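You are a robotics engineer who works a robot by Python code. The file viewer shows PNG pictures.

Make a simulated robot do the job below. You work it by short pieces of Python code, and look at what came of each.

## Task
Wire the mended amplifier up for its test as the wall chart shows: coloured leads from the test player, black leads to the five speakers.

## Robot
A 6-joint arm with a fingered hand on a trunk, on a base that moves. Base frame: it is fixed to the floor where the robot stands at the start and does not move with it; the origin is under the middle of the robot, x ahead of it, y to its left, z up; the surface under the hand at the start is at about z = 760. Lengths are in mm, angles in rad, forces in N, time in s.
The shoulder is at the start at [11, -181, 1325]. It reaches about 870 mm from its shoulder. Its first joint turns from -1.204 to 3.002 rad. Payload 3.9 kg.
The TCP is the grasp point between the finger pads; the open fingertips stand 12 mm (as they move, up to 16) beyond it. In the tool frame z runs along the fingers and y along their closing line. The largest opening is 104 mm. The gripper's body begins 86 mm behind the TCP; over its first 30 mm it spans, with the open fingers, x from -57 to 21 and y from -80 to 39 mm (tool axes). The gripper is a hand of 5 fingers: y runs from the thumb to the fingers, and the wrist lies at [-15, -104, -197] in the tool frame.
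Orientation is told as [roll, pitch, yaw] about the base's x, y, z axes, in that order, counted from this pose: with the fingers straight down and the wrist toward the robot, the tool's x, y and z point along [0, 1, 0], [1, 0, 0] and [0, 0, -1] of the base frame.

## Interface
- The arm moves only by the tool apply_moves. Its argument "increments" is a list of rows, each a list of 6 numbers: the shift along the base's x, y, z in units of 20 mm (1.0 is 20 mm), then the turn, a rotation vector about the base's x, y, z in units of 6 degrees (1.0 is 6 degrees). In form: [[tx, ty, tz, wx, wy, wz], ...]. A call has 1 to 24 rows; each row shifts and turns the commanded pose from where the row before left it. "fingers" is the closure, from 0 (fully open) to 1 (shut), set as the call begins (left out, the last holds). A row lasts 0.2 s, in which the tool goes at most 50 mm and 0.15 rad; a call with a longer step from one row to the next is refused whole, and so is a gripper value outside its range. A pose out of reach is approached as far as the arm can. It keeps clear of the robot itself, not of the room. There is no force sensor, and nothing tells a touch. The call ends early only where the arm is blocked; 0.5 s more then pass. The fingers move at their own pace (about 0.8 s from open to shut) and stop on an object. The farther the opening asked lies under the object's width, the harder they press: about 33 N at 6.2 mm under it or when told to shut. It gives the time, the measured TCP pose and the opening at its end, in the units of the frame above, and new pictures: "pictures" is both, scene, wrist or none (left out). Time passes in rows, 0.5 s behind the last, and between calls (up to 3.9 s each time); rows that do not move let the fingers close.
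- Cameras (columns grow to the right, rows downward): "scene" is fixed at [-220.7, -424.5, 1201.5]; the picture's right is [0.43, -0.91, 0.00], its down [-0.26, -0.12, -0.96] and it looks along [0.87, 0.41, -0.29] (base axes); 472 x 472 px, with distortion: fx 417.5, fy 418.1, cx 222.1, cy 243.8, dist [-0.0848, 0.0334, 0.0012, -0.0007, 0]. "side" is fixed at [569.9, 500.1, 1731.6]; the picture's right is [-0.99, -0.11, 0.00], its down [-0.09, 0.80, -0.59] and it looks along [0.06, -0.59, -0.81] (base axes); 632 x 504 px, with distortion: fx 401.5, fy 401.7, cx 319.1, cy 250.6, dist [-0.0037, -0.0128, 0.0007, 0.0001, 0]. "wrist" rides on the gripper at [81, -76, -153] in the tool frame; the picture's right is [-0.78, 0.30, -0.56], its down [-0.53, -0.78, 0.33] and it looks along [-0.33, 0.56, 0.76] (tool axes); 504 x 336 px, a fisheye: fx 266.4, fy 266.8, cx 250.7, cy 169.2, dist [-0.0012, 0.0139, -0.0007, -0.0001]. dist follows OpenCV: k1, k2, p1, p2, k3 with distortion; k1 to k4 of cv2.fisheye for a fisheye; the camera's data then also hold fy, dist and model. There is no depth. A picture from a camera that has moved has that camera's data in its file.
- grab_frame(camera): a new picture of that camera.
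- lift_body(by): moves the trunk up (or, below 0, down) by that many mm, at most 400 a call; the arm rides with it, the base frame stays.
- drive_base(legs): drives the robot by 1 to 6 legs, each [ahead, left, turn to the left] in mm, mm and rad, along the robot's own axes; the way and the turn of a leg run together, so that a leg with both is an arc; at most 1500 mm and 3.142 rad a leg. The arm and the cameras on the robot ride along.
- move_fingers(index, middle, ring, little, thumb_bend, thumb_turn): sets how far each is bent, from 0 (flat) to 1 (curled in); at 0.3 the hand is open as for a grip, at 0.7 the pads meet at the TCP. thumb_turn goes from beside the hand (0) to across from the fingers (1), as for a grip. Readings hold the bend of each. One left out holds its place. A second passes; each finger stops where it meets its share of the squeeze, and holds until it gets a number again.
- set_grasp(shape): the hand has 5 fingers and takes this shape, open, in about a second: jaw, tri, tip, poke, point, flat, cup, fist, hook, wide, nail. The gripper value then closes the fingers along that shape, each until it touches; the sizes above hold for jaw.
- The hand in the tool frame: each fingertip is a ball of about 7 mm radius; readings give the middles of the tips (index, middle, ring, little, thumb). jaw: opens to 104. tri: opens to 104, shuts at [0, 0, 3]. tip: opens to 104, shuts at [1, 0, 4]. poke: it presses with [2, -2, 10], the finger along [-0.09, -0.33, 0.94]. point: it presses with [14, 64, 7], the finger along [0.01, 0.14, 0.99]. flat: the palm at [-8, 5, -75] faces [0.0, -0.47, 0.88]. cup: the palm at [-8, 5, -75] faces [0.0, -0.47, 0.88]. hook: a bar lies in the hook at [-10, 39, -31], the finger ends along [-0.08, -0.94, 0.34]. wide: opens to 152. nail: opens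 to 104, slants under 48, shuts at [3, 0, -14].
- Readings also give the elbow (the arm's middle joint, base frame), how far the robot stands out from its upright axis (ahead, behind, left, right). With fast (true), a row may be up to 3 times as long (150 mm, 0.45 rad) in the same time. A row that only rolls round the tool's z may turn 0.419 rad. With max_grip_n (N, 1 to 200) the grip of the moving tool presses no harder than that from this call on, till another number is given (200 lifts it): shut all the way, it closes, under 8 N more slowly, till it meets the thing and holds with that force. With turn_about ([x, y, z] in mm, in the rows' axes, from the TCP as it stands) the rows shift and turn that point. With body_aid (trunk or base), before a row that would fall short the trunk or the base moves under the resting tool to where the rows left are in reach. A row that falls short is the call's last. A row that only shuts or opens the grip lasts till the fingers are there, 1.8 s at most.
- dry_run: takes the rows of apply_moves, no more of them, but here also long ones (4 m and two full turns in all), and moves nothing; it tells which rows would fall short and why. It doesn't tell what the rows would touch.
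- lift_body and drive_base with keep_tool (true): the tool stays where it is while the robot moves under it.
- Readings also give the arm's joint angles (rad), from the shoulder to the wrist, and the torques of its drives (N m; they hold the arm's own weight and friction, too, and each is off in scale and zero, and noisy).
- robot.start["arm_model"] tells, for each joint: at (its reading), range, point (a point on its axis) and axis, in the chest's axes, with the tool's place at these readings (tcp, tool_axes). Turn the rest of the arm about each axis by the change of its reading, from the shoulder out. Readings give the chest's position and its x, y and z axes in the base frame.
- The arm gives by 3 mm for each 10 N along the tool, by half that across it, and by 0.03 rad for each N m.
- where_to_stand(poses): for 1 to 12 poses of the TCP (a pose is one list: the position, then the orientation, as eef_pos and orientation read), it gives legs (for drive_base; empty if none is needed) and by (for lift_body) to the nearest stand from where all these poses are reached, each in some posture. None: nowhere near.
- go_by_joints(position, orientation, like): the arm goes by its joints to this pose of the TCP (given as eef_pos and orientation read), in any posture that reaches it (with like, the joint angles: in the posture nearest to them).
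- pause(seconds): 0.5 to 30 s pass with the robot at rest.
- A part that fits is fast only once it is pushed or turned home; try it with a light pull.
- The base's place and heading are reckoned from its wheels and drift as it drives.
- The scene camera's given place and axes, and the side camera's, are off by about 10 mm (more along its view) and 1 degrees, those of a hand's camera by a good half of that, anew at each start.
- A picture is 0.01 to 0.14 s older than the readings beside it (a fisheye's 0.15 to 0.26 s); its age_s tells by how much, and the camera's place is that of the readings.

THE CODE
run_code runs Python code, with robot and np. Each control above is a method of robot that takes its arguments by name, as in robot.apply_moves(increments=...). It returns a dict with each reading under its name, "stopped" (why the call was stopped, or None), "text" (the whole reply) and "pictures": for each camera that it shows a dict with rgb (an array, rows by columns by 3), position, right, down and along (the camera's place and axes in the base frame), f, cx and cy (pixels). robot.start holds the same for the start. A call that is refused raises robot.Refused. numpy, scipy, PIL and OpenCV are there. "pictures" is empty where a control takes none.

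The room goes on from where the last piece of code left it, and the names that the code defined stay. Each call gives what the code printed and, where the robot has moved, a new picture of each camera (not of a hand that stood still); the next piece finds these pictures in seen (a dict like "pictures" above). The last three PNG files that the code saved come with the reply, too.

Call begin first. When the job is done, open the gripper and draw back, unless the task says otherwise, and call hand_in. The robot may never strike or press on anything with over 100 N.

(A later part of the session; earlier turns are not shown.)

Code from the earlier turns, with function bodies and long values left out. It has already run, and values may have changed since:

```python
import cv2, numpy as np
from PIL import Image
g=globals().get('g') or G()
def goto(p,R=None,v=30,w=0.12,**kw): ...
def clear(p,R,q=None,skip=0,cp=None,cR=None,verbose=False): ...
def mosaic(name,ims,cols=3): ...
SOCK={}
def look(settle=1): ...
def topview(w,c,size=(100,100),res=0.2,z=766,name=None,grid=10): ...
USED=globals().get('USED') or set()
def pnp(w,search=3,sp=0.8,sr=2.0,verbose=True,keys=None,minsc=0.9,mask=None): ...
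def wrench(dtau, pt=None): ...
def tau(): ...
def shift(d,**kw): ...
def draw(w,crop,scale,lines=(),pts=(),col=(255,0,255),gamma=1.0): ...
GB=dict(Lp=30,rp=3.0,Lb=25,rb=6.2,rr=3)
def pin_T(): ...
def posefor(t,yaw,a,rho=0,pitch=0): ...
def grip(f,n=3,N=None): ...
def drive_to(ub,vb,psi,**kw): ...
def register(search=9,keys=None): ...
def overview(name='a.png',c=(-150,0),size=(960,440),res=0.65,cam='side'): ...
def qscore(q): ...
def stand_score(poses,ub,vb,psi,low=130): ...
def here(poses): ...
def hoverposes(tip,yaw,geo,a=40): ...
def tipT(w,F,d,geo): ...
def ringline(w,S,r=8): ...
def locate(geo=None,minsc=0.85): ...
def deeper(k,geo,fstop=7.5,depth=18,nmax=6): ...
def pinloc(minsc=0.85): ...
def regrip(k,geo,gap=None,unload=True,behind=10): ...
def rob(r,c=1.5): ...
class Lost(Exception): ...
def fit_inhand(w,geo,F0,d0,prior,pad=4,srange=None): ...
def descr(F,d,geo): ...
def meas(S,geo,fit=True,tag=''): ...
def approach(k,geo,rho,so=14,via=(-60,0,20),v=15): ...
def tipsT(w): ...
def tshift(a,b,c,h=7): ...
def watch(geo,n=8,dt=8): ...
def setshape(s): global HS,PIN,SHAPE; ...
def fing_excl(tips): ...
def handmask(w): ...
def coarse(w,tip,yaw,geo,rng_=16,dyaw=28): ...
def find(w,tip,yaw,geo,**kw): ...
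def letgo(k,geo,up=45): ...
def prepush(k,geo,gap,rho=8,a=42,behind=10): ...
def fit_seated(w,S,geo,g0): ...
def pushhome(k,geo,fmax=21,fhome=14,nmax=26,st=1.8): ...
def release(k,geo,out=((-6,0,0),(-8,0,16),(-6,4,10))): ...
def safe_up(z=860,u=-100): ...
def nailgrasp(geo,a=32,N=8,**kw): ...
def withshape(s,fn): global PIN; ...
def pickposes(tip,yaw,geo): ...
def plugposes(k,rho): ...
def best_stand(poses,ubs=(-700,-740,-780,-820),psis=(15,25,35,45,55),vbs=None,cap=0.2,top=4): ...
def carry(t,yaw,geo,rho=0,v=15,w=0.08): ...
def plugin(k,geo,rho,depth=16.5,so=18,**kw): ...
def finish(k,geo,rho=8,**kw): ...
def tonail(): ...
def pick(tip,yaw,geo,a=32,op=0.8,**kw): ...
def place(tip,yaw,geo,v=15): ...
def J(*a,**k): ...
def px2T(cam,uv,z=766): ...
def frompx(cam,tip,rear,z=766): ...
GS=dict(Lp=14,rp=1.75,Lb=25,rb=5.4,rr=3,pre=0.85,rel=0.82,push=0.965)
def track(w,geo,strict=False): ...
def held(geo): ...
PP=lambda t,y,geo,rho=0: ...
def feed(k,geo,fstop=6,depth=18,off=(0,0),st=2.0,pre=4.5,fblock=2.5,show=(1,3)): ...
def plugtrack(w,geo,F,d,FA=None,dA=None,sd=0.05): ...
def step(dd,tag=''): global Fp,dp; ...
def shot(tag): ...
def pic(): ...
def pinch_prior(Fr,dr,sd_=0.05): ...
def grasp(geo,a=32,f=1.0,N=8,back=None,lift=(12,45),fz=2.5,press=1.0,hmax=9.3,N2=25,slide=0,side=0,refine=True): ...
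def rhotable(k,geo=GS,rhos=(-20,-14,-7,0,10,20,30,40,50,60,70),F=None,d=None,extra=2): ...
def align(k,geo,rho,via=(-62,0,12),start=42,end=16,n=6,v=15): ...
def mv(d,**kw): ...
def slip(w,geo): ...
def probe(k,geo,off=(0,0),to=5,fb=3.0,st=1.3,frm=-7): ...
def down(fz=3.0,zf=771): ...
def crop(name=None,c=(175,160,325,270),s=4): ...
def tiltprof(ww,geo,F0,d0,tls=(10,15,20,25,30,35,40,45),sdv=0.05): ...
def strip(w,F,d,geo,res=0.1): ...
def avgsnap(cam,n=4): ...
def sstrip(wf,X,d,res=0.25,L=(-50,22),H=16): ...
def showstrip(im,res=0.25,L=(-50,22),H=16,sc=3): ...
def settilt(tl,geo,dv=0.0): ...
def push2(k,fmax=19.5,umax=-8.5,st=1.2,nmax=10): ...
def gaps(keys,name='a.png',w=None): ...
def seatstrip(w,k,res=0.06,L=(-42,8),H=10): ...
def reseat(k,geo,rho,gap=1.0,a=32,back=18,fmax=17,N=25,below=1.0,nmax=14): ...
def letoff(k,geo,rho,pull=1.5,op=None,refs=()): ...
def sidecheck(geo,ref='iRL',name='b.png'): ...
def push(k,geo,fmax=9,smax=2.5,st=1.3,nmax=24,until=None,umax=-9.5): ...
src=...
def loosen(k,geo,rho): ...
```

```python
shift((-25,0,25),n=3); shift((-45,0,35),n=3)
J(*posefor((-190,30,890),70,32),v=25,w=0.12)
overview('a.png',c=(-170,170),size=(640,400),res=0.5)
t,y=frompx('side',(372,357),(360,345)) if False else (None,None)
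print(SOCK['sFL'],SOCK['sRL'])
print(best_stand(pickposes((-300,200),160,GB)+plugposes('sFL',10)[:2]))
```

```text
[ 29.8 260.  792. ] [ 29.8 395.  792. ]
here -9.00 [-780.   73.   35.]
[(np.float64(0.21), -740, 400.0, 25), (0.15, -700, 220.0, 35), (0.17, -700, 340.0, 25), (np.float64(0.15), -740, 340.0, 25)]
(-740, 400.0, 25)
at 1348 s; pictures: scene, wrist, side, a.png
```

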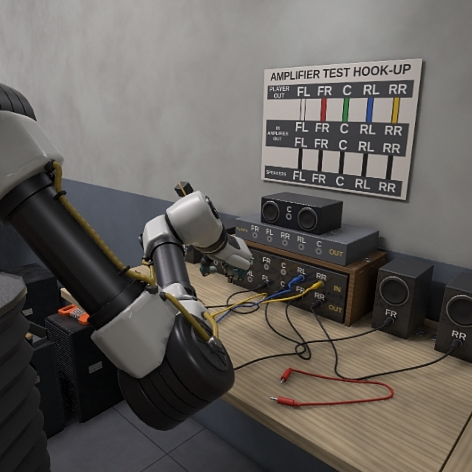

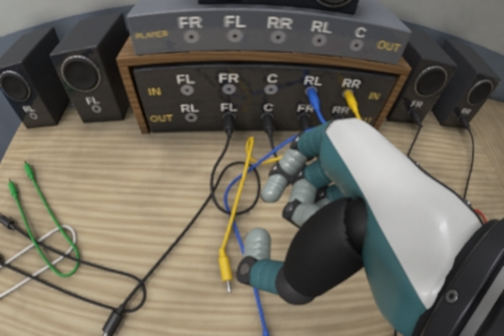

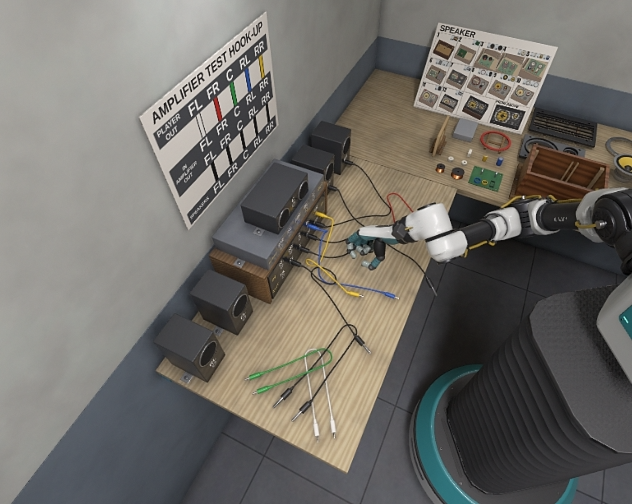

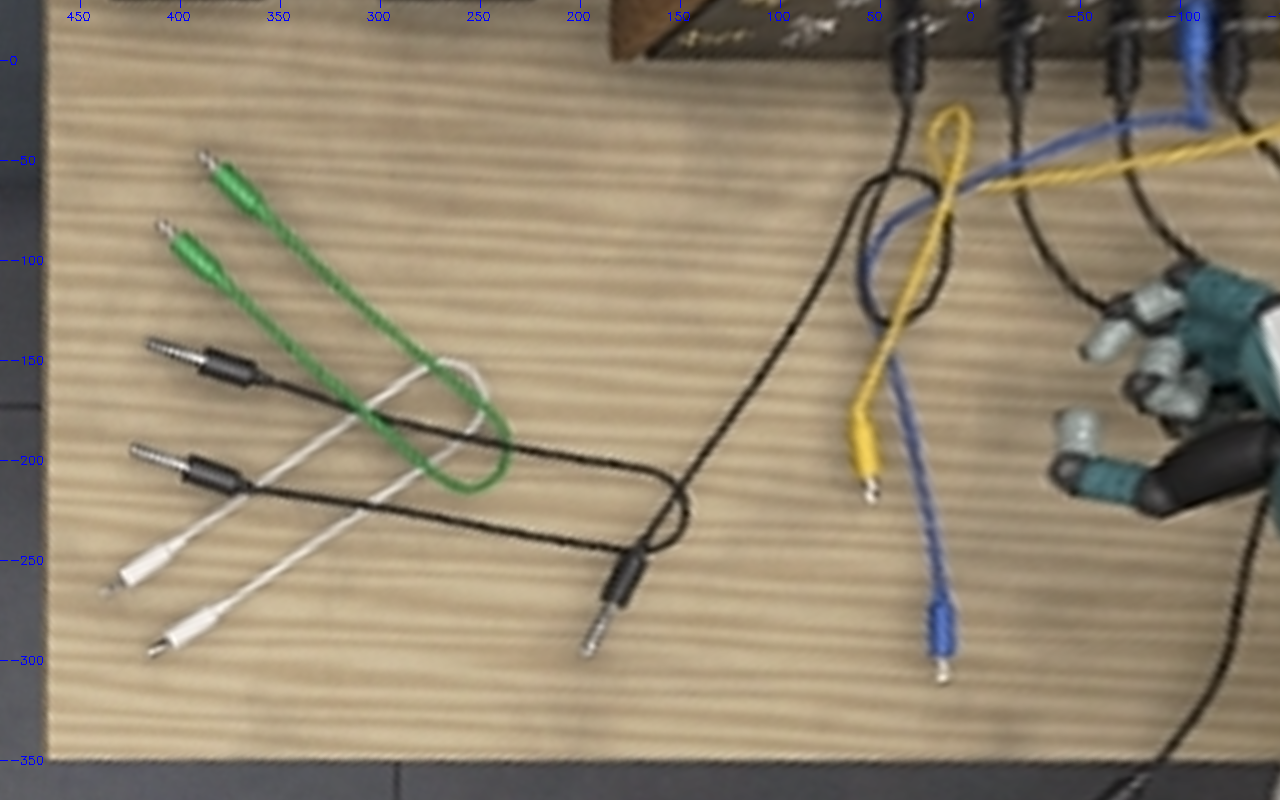

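```python
def plugposes(k,rho,a=31):
    S=SOCK[k]; return withshape('nail',lambda:[posefor(S+[-100,0,20],0,a,rho),posefor(S+[-10,0,0],0,a,rho)])
groups={'D':pickposes((-299,196),152,GB),'sFL':plugposes('sFL',20),'E1':pickposes((-141,417),74,GB),'E2':pickposes((-193,425),74,GB),'oRL':plugposes('oRL',10),'sRL':plugposes('sRL',30),
 'G':pickposes((-80,411),45,GS),'W':pickposes((-299,417),123,GS),'iC':plugposes('iC',-14),'iC62':plugposes('iC',62),'iFL':plugposes('iFL',10)}
print(list(groups))
for st_ in [(-740,400,25),(-700,340,25),(-740,340,25),(-700,400,25),(-700,420,15),(-720,380,35),(-700,300,35),(-680,400,30),(-760,420,15),(-780,300,20)]:
    print(st_,' '.join('%5.2f'%max(stand_score(ps,*st_),-0.99) for ps in groups.values()))
```

```text
['D', 'sFL', 'E1', 'E2', 'oRL', 'sRL', 'G', 'W', 'iC', 'iC62', 'iFL']
(-740, 400, 25) -0.99  0.23  0.16  0.03  0.32  0.14  0.04  0.24  0.27 -0.99  0.32
(-700, 340, 25) -0.99  0.22 -0.12 -0.35  0.33  0.03 -0.22  0.05  0.33 -0.99  0.20
(-740, 340, 25)  0.58  0.17 -0.01 -0.20  0.32  0.01 -0.07  0.13  0.29 -0.99  0.26
(-700, 400, 25) -0.99  0.34  0.08 -0.08  0.40  0.13 -0.12  0.12  0.39 -0.99  0.28
(-700, 420, 15)  0.48  0.22 -0.04 -0.22  0.34 -0.01 -0.23  0.16  0.29  0.16  0.33
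(-720, 380, 35) -0.99  0.28  0.27  0.09  0.20  0.32  0.10  0.16 -0.99 -0.99 -0.99
(-700, 300, 35) -0.99  0.25 -0.04 -0.27  0.24  0.14 -0.11  0.08  0.16 -0.99  0.11
(-680, 400, 30) -0.99  0.27  0.13 -0.07  0.28  0.16 -0.07  0.06 -0.99 -0.99 -0.99
(-760, 420, 15)  0.26 -0.10  0.10 -0.06  0.11 -0.99 -0.04  0.23  0.03 -0.99  0.20
(-780, 300, 20)  0.37 -0.99 -0.05 -0.26  0.08 -0.99 -0.09  0.01  0.06  0.08  0.17
at 1348 s; pictures: none, as the robot has not moved
```

```python
drive_to(-740,340,25)
print(pin_T())
J(*posefor((-200,170,880),85,32),v=25,w=0.12)
w2=register()
```

```text
base [-738.6  338.4   24.4]
[-168.17  186.87  890.47]
jgoto: no good posture None
Traceback (most recent call last):
  File "code165", line 3, in <module>
    J(*posefor((-200,170,880),85,32),v=25,w=0.12)
    ~^^^^^^^^^^^^^^^^^^^^^^^^^^^^^^^^^^^^^^^^^^^^
RuntimeError: jgoto failed
at 1351 s; pictures: scene, wrist, side
```

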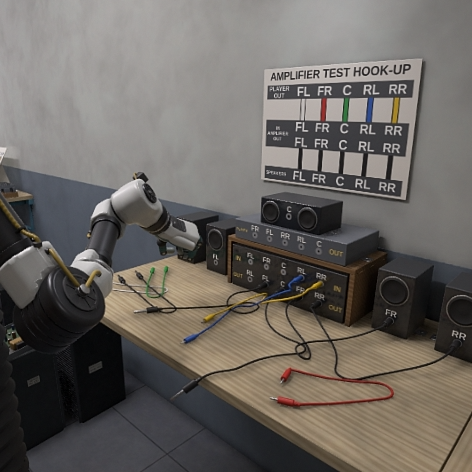

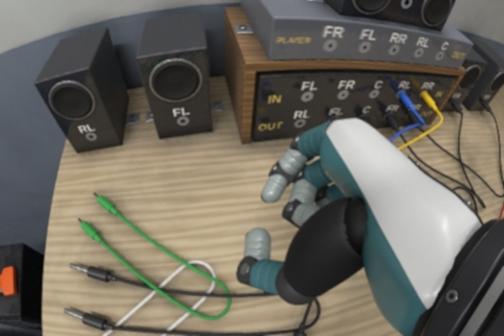

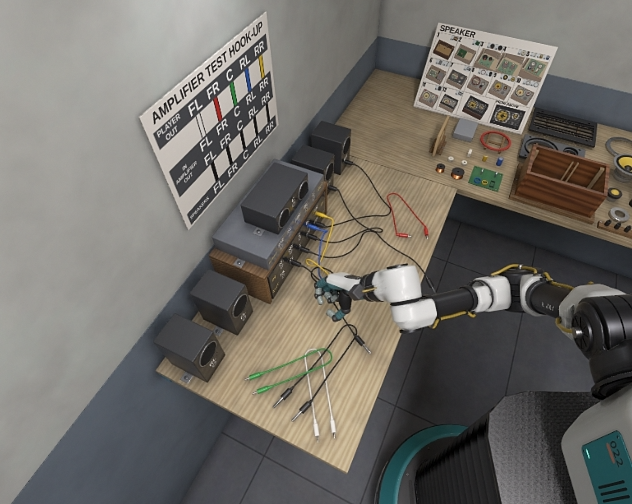

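```python
w2=register()
print(here(hoverposes((-299,196),152,GB,31)), here([posefor((-150,220,850),y,32) for y in (60,90,120,150)]))
```

```text
pnp ['iFL', 'iFR', 'iC', 'oRL', 'pFR', 'pFL', 'pRR', 'pRL', 'pC', 'sFL', 'sRL'] rms 0.04 max 0.1 d(uvz) [ 2.27  2.18 -0.4 ] rot [2.6 1.8 3.1] sd [0.1  0.14 0.25]
pnp ['iFL', 'iFR', 'iC', 'oRL', 'pFR', 'pFL', 'pRR', 'pRL', 'pC', 'sFL', 'sRL'] rms 0.04 max 0.1 d(uvz) [ 0.16  0.14 -0.54] rot [ 1.9  1.8 -0.6] sd [0.1  0.13 0.24]
frame -19.710348598273008 [ 706.06 -172.48    0.13] base [-736.5  339.2   24.6]
[np.float64(0.64), np.float64(0.6), np.float64(0.59), np.float64(0.66)] [0.41, 0.5, np.float64(0.64), 0.35]
at 1351 s; pictures: scene, wrist, side
```

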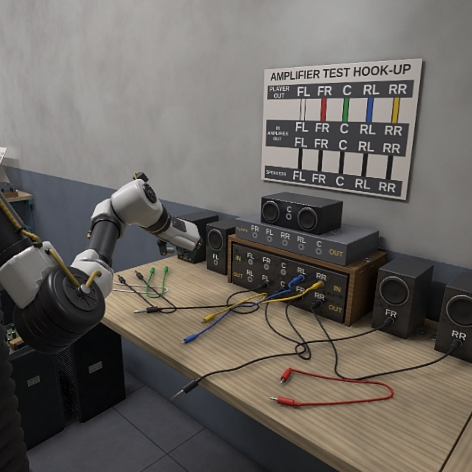

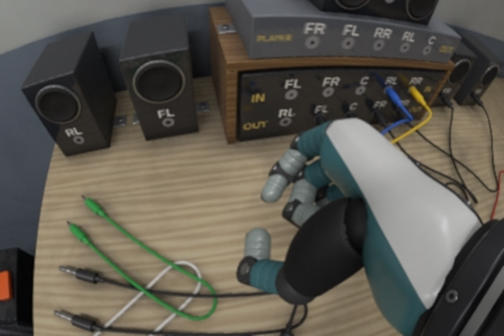

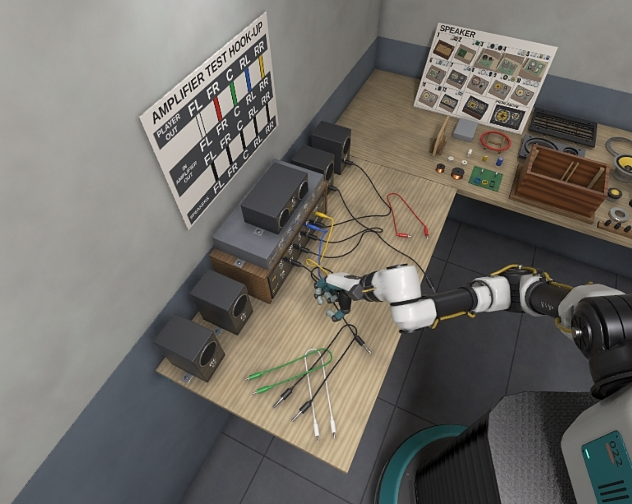

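```python
J(*posefor((-160,220,855),115,32),v=25,w=0.12)
ok=pick((-299,196),152,GB,a=30,op=0.79,back=11)
```

```text
coarse 0.54 plug tip [-297.3  197.6] yaw 153.0 moved [-0.8 -0.9] 1.0
plug tip [-298.1  196.6] yaw 152.6 moved [-0.8 -1. ] -0.4
tilt 30 tips above table 7.9 rings 2 [0.1 0.2 3.3]
tips [4.2, 10.1, -13.8] [3.2, -11.2, -15.7]
table tip [49.6 17.  12.5] F [25.3  5.8 -1.1] tilt 29.3 side 21.8 rms 1.52 grip at 26.1, axis below 1.3
lift  tip [49.4 17.3 12.7] F [25.2  5.8 -0.9] tilt 29.3 side 22.6 rms 1.51 tips [  4.2  10.1 -13.8] [  3.2 -11.2 -15.7]
lift  tip [50.2 16.7 12.8] F [25.8  6.  -1. ] tilt 29.4 side 21.0 rms 1.70 tips [  4.2  10.1 -13.8] [  3.2 -11.2 -15.7]
at 1376 s; pictures: scene, wrist, side, a.png
```

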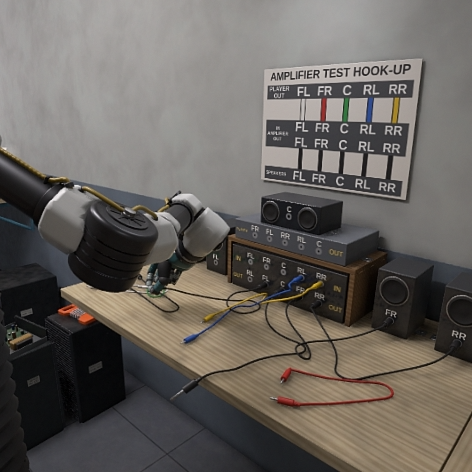

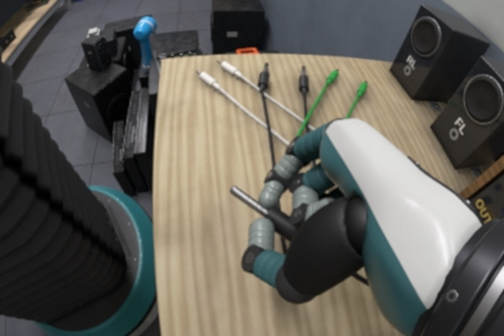

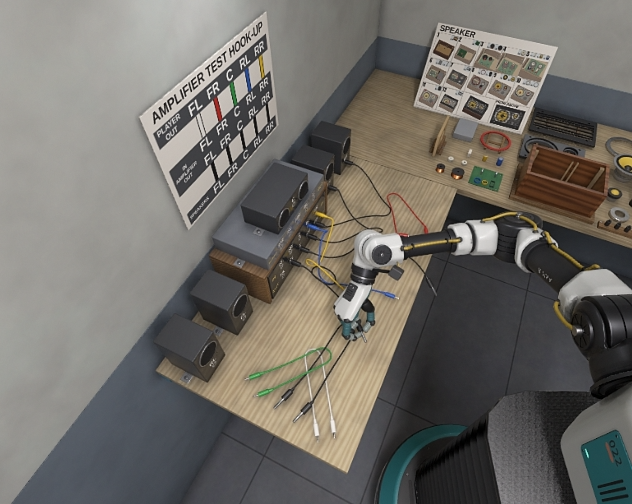

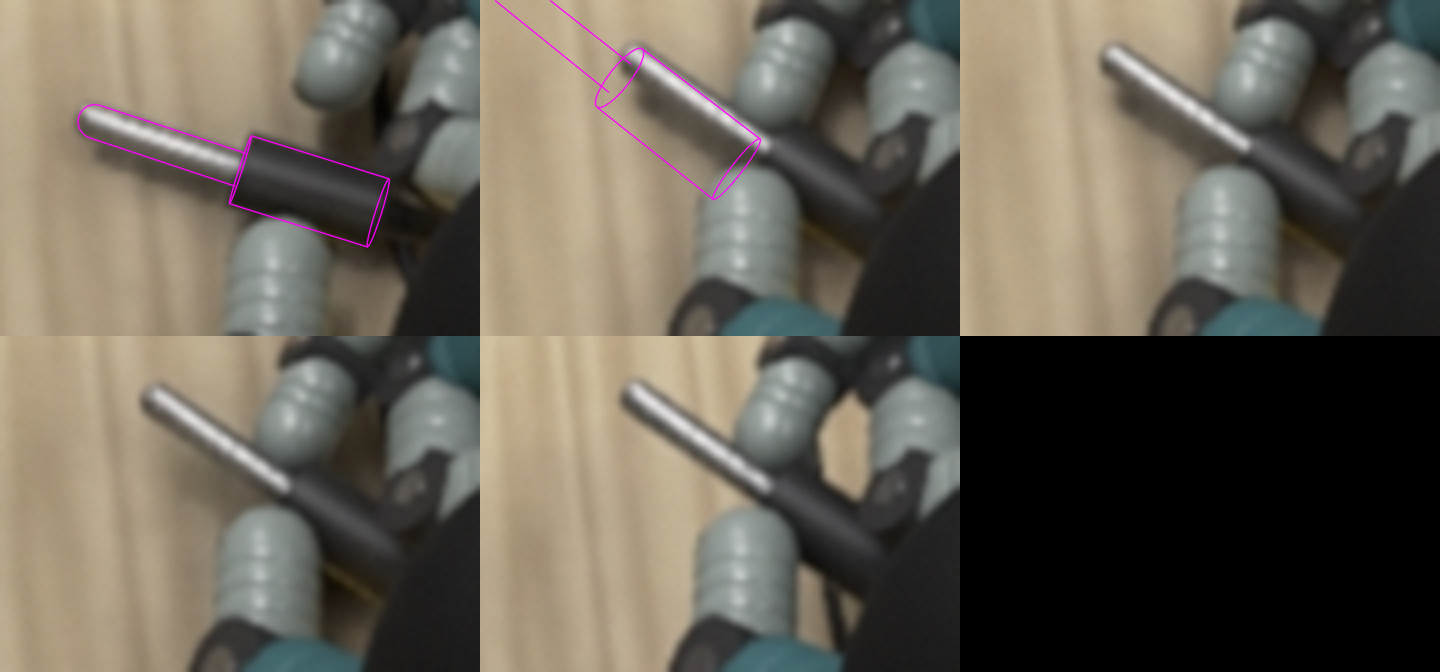

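```python
print(here([posefor((-285,115,z),170,30) for z in (820,770)]))
goto(*posefor((-270,150,805),160,30),v=10); goto(*posefor((-285,115,790),170,30),v=10); goto(*posefor((-285,115,771),170,30),v=6)
grip(0.9,3,8); grip(0.79,3,200); shift((0,0,20),n=2); goto(*posefor((-255,95,805),160,30),v=12); w=look()
t,y=find(w,(-311,131),150,GB,rng_=20,dyaw=40)
topview(w,(-260,115),(200,160),0.25,name='a.png',grid=10); Image.fromarray(g.im).save('b.png')
```

```text
[0.5, 0.43]
coarse 0.57 [-306.9  129.3] 154.0 plug tip [-307.6  127.8] yaw 155.9 moved [-0.7 -1.5] 1.9
at 1387 s; pictures: scene, wrist, side, a.png, b.png
```

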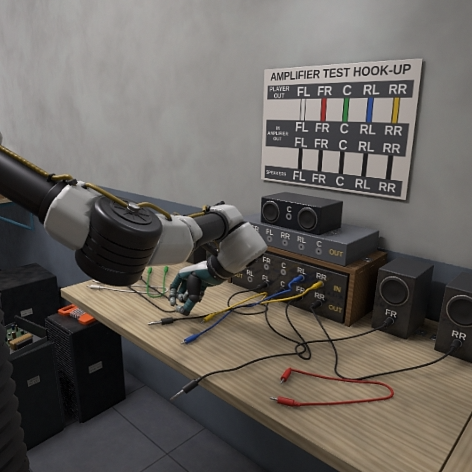

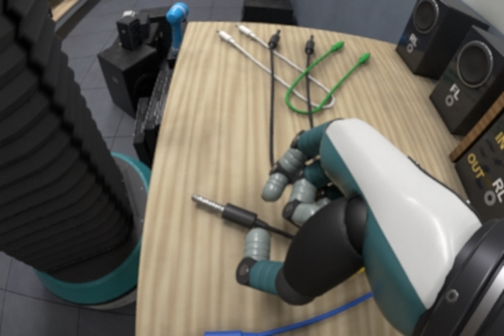

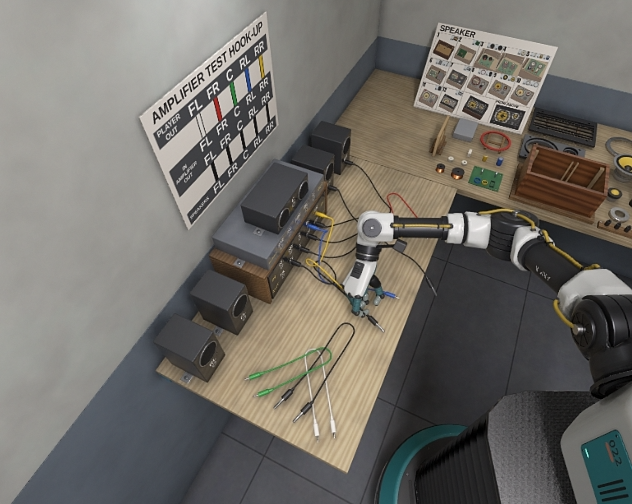

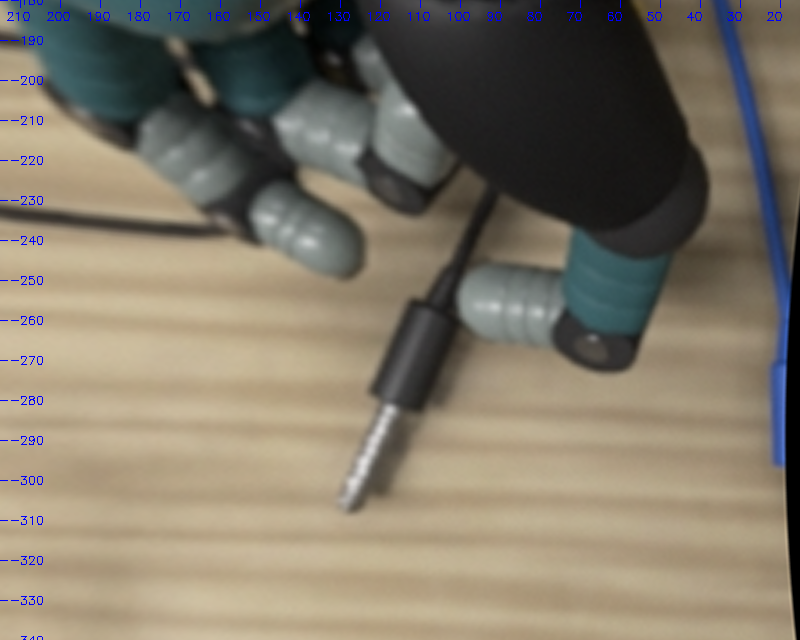

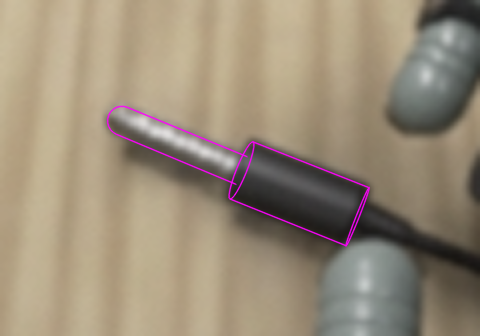

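```python
ok=grasp(GB,a=31,back=14)
```

```text
plug tip [-307.8  128.5] yaw 155.5 moved [-0.3  0.7] -0.4
tilt 31 tips above table 7.0 rings 2 [-0.4 -0.7  4.5]
tips [3.1, 12.6, -15.5] [2.4, -11.4, -15.9]
table tip [39.8  0.3  8.2] F [14.   0.1 -7. ] tilt 30.6 side 0.3 rms 1.74 grip at 14.1, axis below 1.7
lift  tip [40.2  0.5  8.7] F [14.4 -0.  -6.6] tilt 30.6 side 1.1 rms 1.08 tips [  4.   12.5 -13.4] [  3.3 -12.2 -16. ]
lift  tip [40.3 -0.3  8.4] F [14.4 -0.2 -6.8] tilt 30.3 side -0.1 rms 1.00 tips [  4.   12.5 -13.4] [  3.3 -12.2 -16. ]
at 1401 s; pictures: scene, wrist, side, a.png
```

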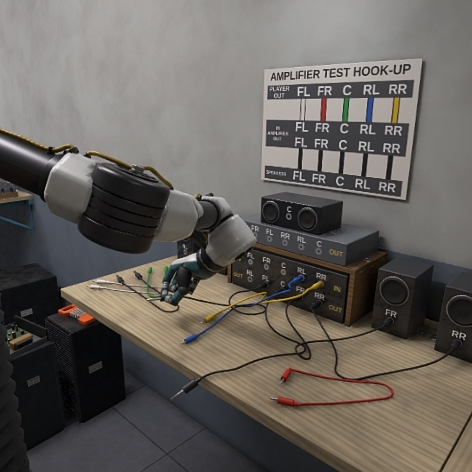

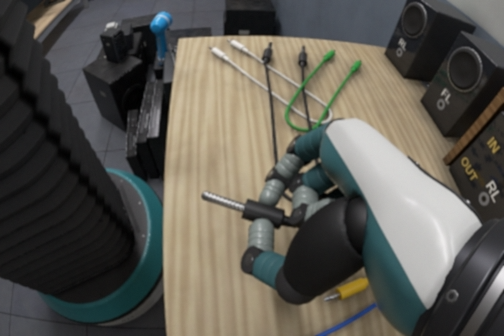

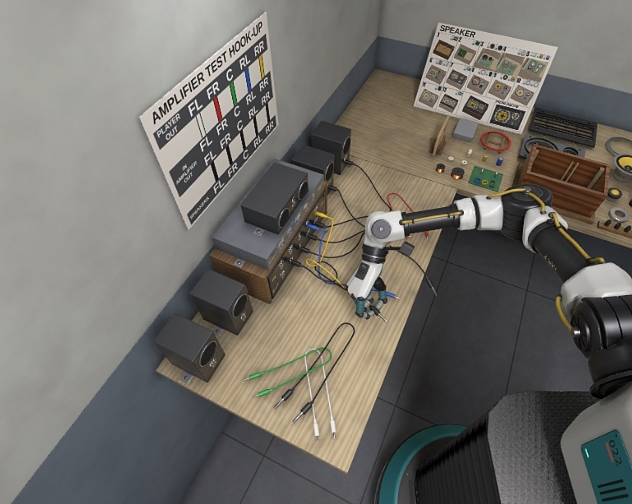

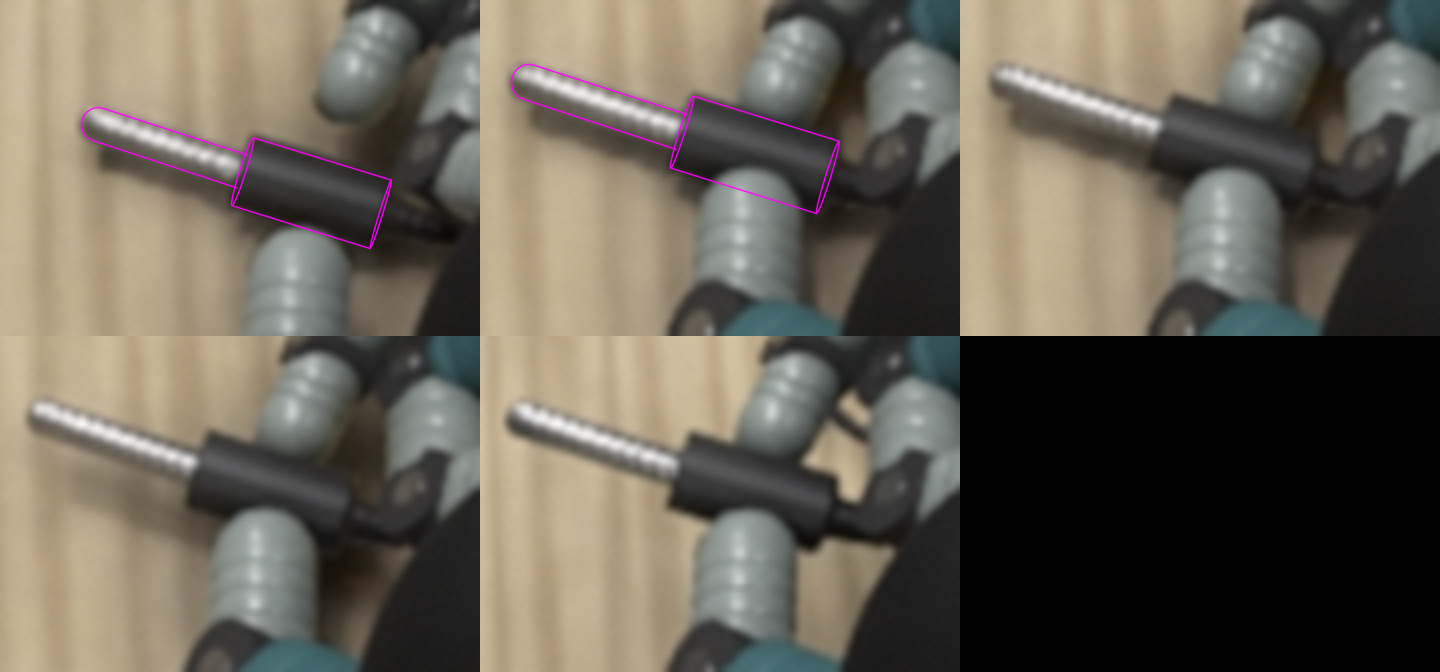

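```python
rhotable('sFL',GB,rhos=(0,10,20,30,40),extra=4)
print(here([PP((-215,210,825),120,GB),PP((-140,240,825),70,GB),PP((-70,262,818),15,GB,15)]))
carry((-215,210,825),120,GB)
carry((-140,240,825),70,GB)
carry((-70,262,818),15,GB,rho=15)
est=align('sFL',GB,22,via=(-45,0,10),start=30,end=14,n=4)
tiltprof(g.wal,GB,g.F,g.d,tls=(20,25,30,35,40)); sidecheck(GB,ref='oFL')
```

```text
sFL 0:-0.05/FL15 10:0.07/FL15 20:0.15/FL16 30:0.21/tab11 40:0.26/tab7
[np.float64(0.5), 0.48, 0.23]
poor fit 3.79, kept the old pose
carry tip [40.3 -0.3  8.4] F [14.4 -0.2 -6.8] tilt 30.3 side -0.1 rms 3.79
carry tip [40.7  1.3  8.7] F [14.8  0.2 -6.4] tilt 30.3 side 2.2 rms 1.04
carry tip [40.2 -2.2  8.8] F [14.4 -1.1 -6.4] tilt 30.6 side -2.1 rms 0.95
 rings 2 tip [40.2 -2.5  8.9] F [14.4 -1.3 -6.4] tilt 30.6 side -2.3 rms 0.95 | rel [-36.5   1.6  -2. ] ang [ 0.3 -0.1]
  rings 2 rel [-30.3  -1.6  -0.4] est [-30.3  -1.6  -0.4] bias [ 0.5 -0.7 -0. ] tip [40.2 -2.6  8.9] F [14.4 -1.3 -6.3] tilt 30.6 side -2.5 rms 1.03
  rings 2 rel [-26.1   0.4   0.2] est [-26.2   0.2   0.1] bias [ 0.  -0.6 -0.8] 
  rings 2 rel [-21.8   0.3   0.2] est [-22.1   0.1   0.1] bias [-0.  -1.1 -1.2] tip [40.3 -2.7  8.9] F [14.4 -1.4 -6.3] tilt 30.5 side -2.6 rms 0.93
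  rings 2 rel [-18.   -0.3   0.6] est [-18.   -0.1   0.1] bias [ 0.1 -1.  -1.2] 
  rings 2 rel [-13.6   0.   -0. ] est [-13.9   0.1   0.1] bias [-0.1 -1.3 -1.2] tip [40.2 -2.8  8.9] F [14.4 -1.4 -6.3] tilt 30.5 side -2.6 rms 0.85
ang [-0.2  0.5]
20:0.904(-7.3) 25:0.860(-5.1) 30:0.845(-2.9) 35:0.950(-0.7) 40:1.136(1.5)
side gain 0.28
at 1421 s; pictures: scene, wrist, side, c.png, a.png, b.png
```

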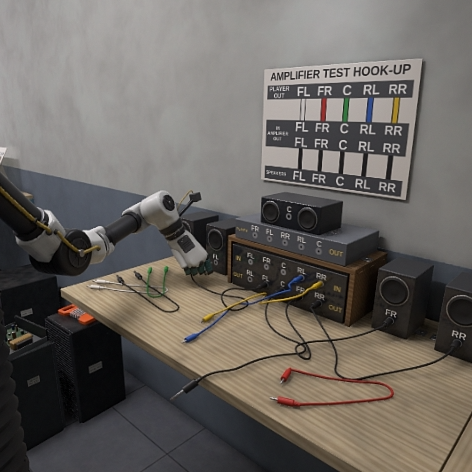

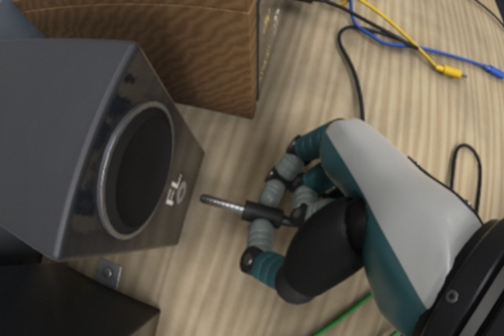

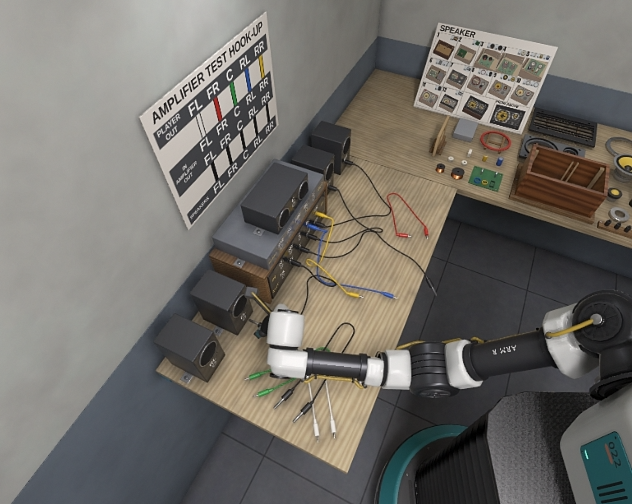

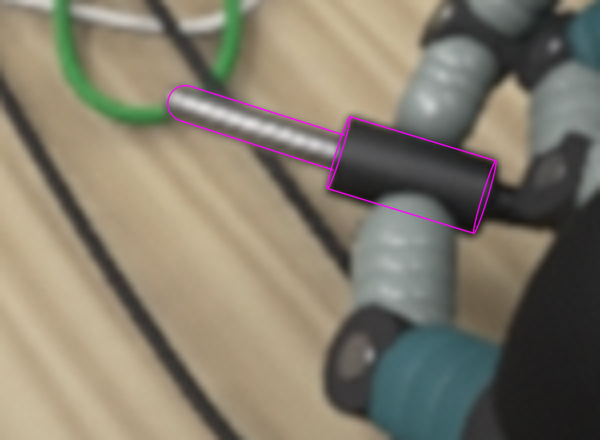

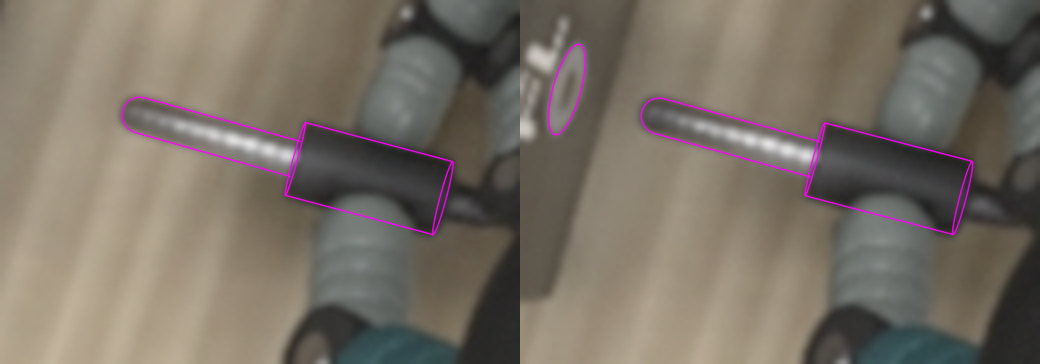

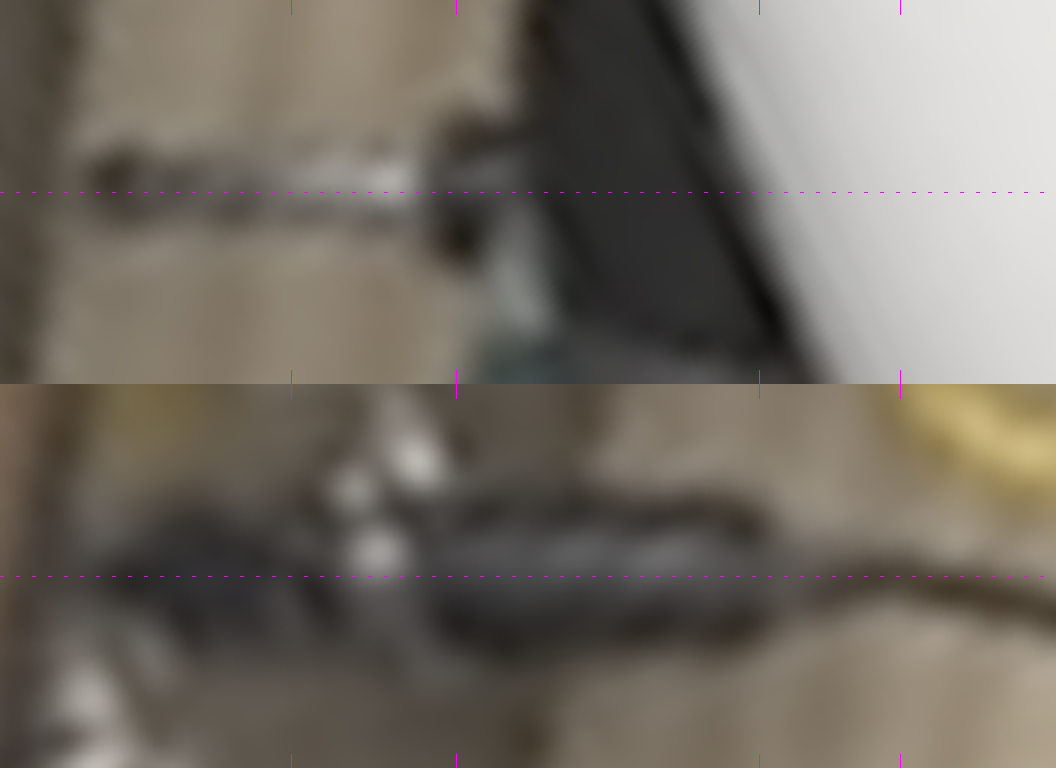

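```python
res=probe('sFL',GB,to=8,st=1.6)
if res=='in':
    grip(1.0,3,25); dep,Fz=push('sFL',GB,fmax=18,smax=5,st=1.6,nmax=26,umax=-10.5)
```

```text
-5.4:-0.0|0.0,-1 -3.8:-0.6|0.0,-1 -2.2:0.2|-0.0,-1 -0.6:1.0|-0.0,-1 1.0:-1.0|-0.0,-2 2.6:0.9|-0.0,-1 4.2:1.1|-0.0,-1 5.8:0.1|-0.1,-0 7.4:1.0|0.0,2 9.0:0.9|0.0,2 in
8.8:2.9|0.3,2 10.5:4.0|-0.1,-2 9.9:3.4|1.7,-0 11.8:4.7|1.8,-1 12.4:6.0|2.4,-0 12.7:7.1|3.3,0 14.5:9.0|3.5,-0 15.4:6.3|3.4,0 16.9:5.9|3.6,1 17.1:8.9|3.5,0 18.1:12.0|3.6,0 19.2:12.6|4.0,0 19.5:14.6|4.5,-0 19.7:15.2|4.9,-0 23.3:13.1|5.4,-0
F [-13.1   0.4   3.7] dep [23.3 -0.3  0.9] pinch [-15.1  -0.6   1.2] clear (42.6, 'FL', 17)
at 1447 s; pictures: scene, wrist, side, b.png
```

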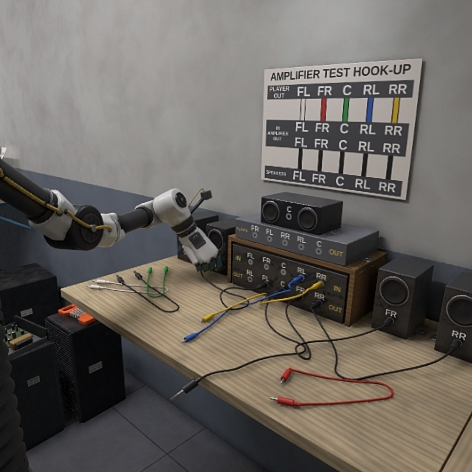

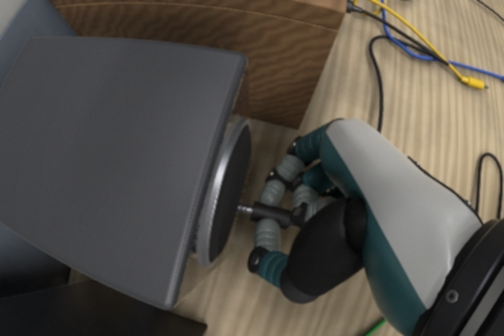

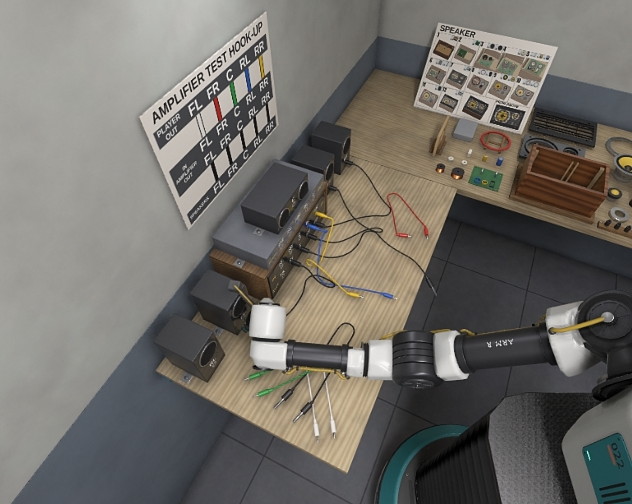

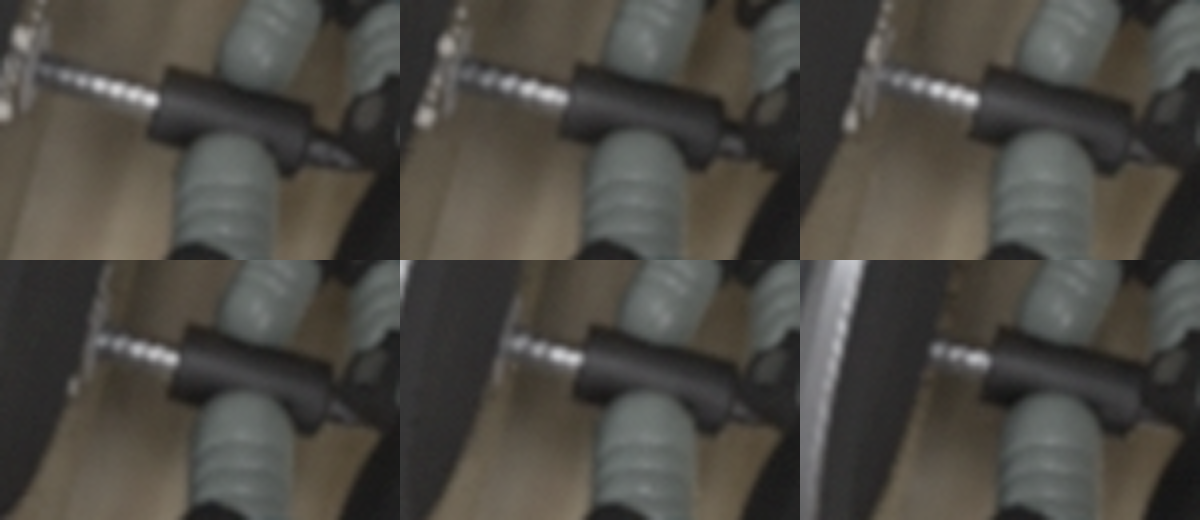

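```python
loosen('sFL',GB,22); USED.discard('sFL')
reseat('sFL',GB,22,gap=7,a=32,back=19,fmax=18.5,nmax=22)
gp=letoff('sFL',GB,22,pull=-1.5)
```

```text
grip F [-0.4 -1.4 -0.5] [2.8, 10.7, -13.2] [2.7, -11.0, -14.5]
-27.2:1.5 -26.2:4.7 -26.2:7.7 -25.7:10.3 -25.6:11.4 -23.9:11.4 -23.4:11.1 -23.3:12.4 -21.4:11.3 -19.1:11.6 -16.1:9.7 -15.6:12.8 -17.2:13.9 -17.0:16.1 -16.2:18.6 [-18.6   0.    2.6]
pull ['-3.4', '-1.8', '1.5'] final gap [-0.5 -1.4  0.1] rings 0 cost 0.24
at 1473 s; pictures: scene, wrist, side, b.png, a.png
```

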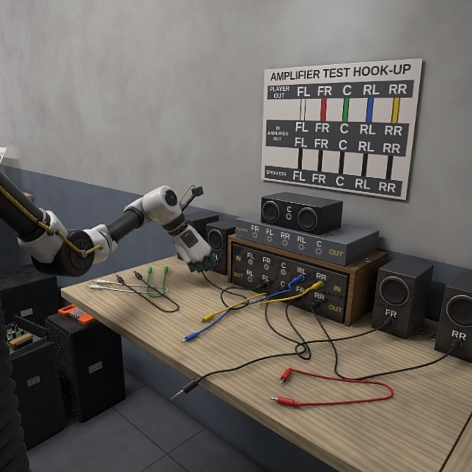

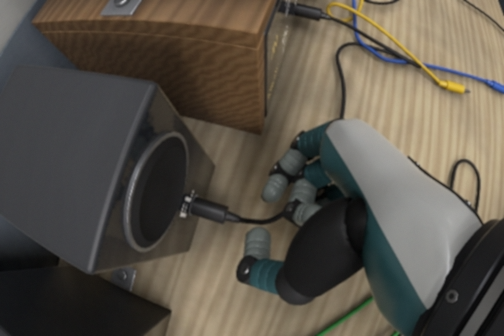

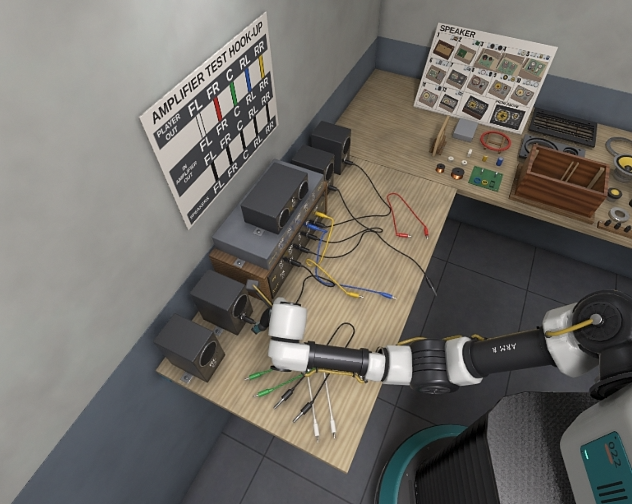

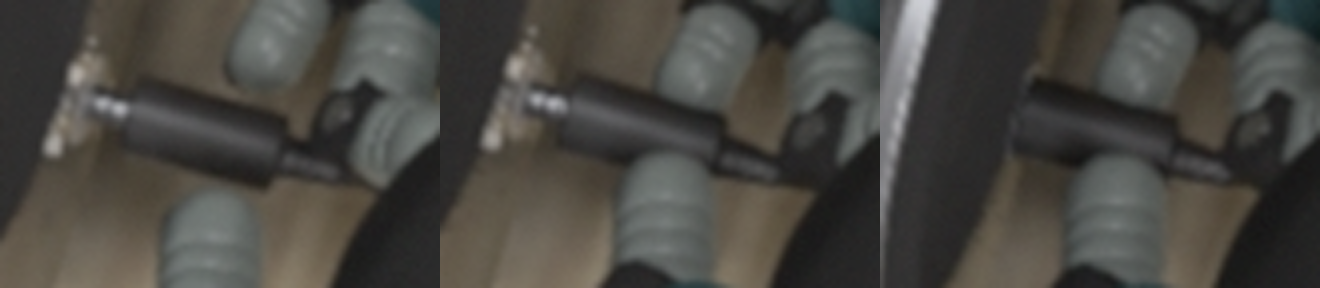

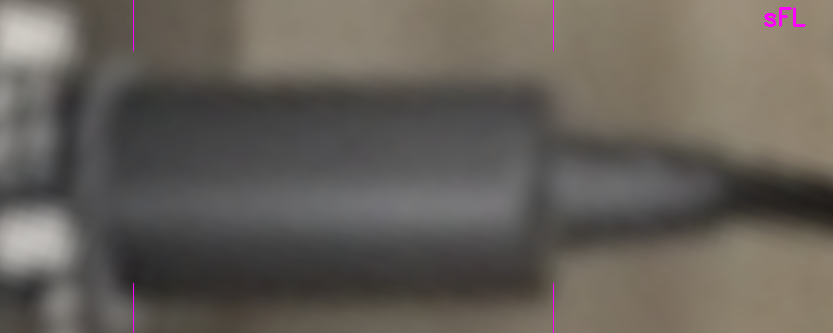

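```python
shift((-25,0,25),n=3); shift((-45,0,40),n=3)
J(*posefor((-170,250,880),60,32),v=25,w=0.12)
w=pnp(look()); topview(w,(-170,340),(300,330),0.3,name='a.png',grid=20)
groups={'G2':pickposes((-80,411),45,GS),'iC':plugposes('iC',-14),'iC40':plugposes('iC',40)[:1],'pC':plugposes('pC',30),'E1':pickposes((-141,417),74,GB),'E2':pickposes((-193,425),74,GB),'oRL':plugposes('oRL',10),'sRL':plugposes('sRL',30)}
print(list(groups))
for st_ in [(-736,339,25),(-760,400,25),(-780,400,25),(-760,400,30),(-760,360,30),(-760,340,35),(-780,300,35),(-760,280,40),(-780,240,40),(-760,430,25),(-740,430,30)]:
    print(st_,' '.join('%5.2f'%max(stand_score(ps,*st_),-0.99) for ps in groups.values()))
```

```text
pnp ['iFL', 'iFR', 'iC', 'oRL', 'pFR', 'pFL', 'pRR', 'pRL', 'pC', 'sRL'] rms 0.05 max 0.08 d(uvz) [ 0.19 -0.61 -0.5 ] rot [ 1.7  2.3 -1.1] sd [0.11 0.16 0.24]
['G2', 'iC', 'iC40', 'pC', 'E1', 'E2', 'oRL', 'sRL']
(-736, 339, 25) -0.09  0.30 -0.99 -0.99 -0.02 -0.21  0.33  0.03
(-760, 400, 25)  0.09  0.19 -0.99 -0.99  0.20  0.07  0.25  0.02
(-780, 400, 25)  0.15  0.09  0.49 -0.99  0.23  0.11  0.16 -0.99
(-760, 400, 30)  0.18  0.24 -0.99 -0.99  0.29  0.18  0.30  0.13
(-760, 360, 30)  0.11  0.26 -0.99 -0.99  0.19  0.04  0.31  0.05
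(-760, 340, 35)  0.16  0.32 -0.99 -0.99  0.23  0.09  0.36  0.10
(-780, 300, 35)  0.15  0.25 -0.99 -0.99  0.18  0.04  0.28 -0.99
(-760, 280, 40)  0.16  0.21 -0.99 -0.99  0.19  0.02  0.29  0.04
(-780, 240, 40)  0.17  0.22 -0.99 -0.99  0.18 -0.01  0.28 -0.99
(-760, 430, 25)  0.16  0.16 -0.99 -0.99  0.28  0.17  0.24  0.08
(-740, 430, 30)  0.17  0.29 -0.99 -0.99  0.36  0.22  0.36  0.25
at 1479 s; pictures: scene, wrist, side, a.png
```

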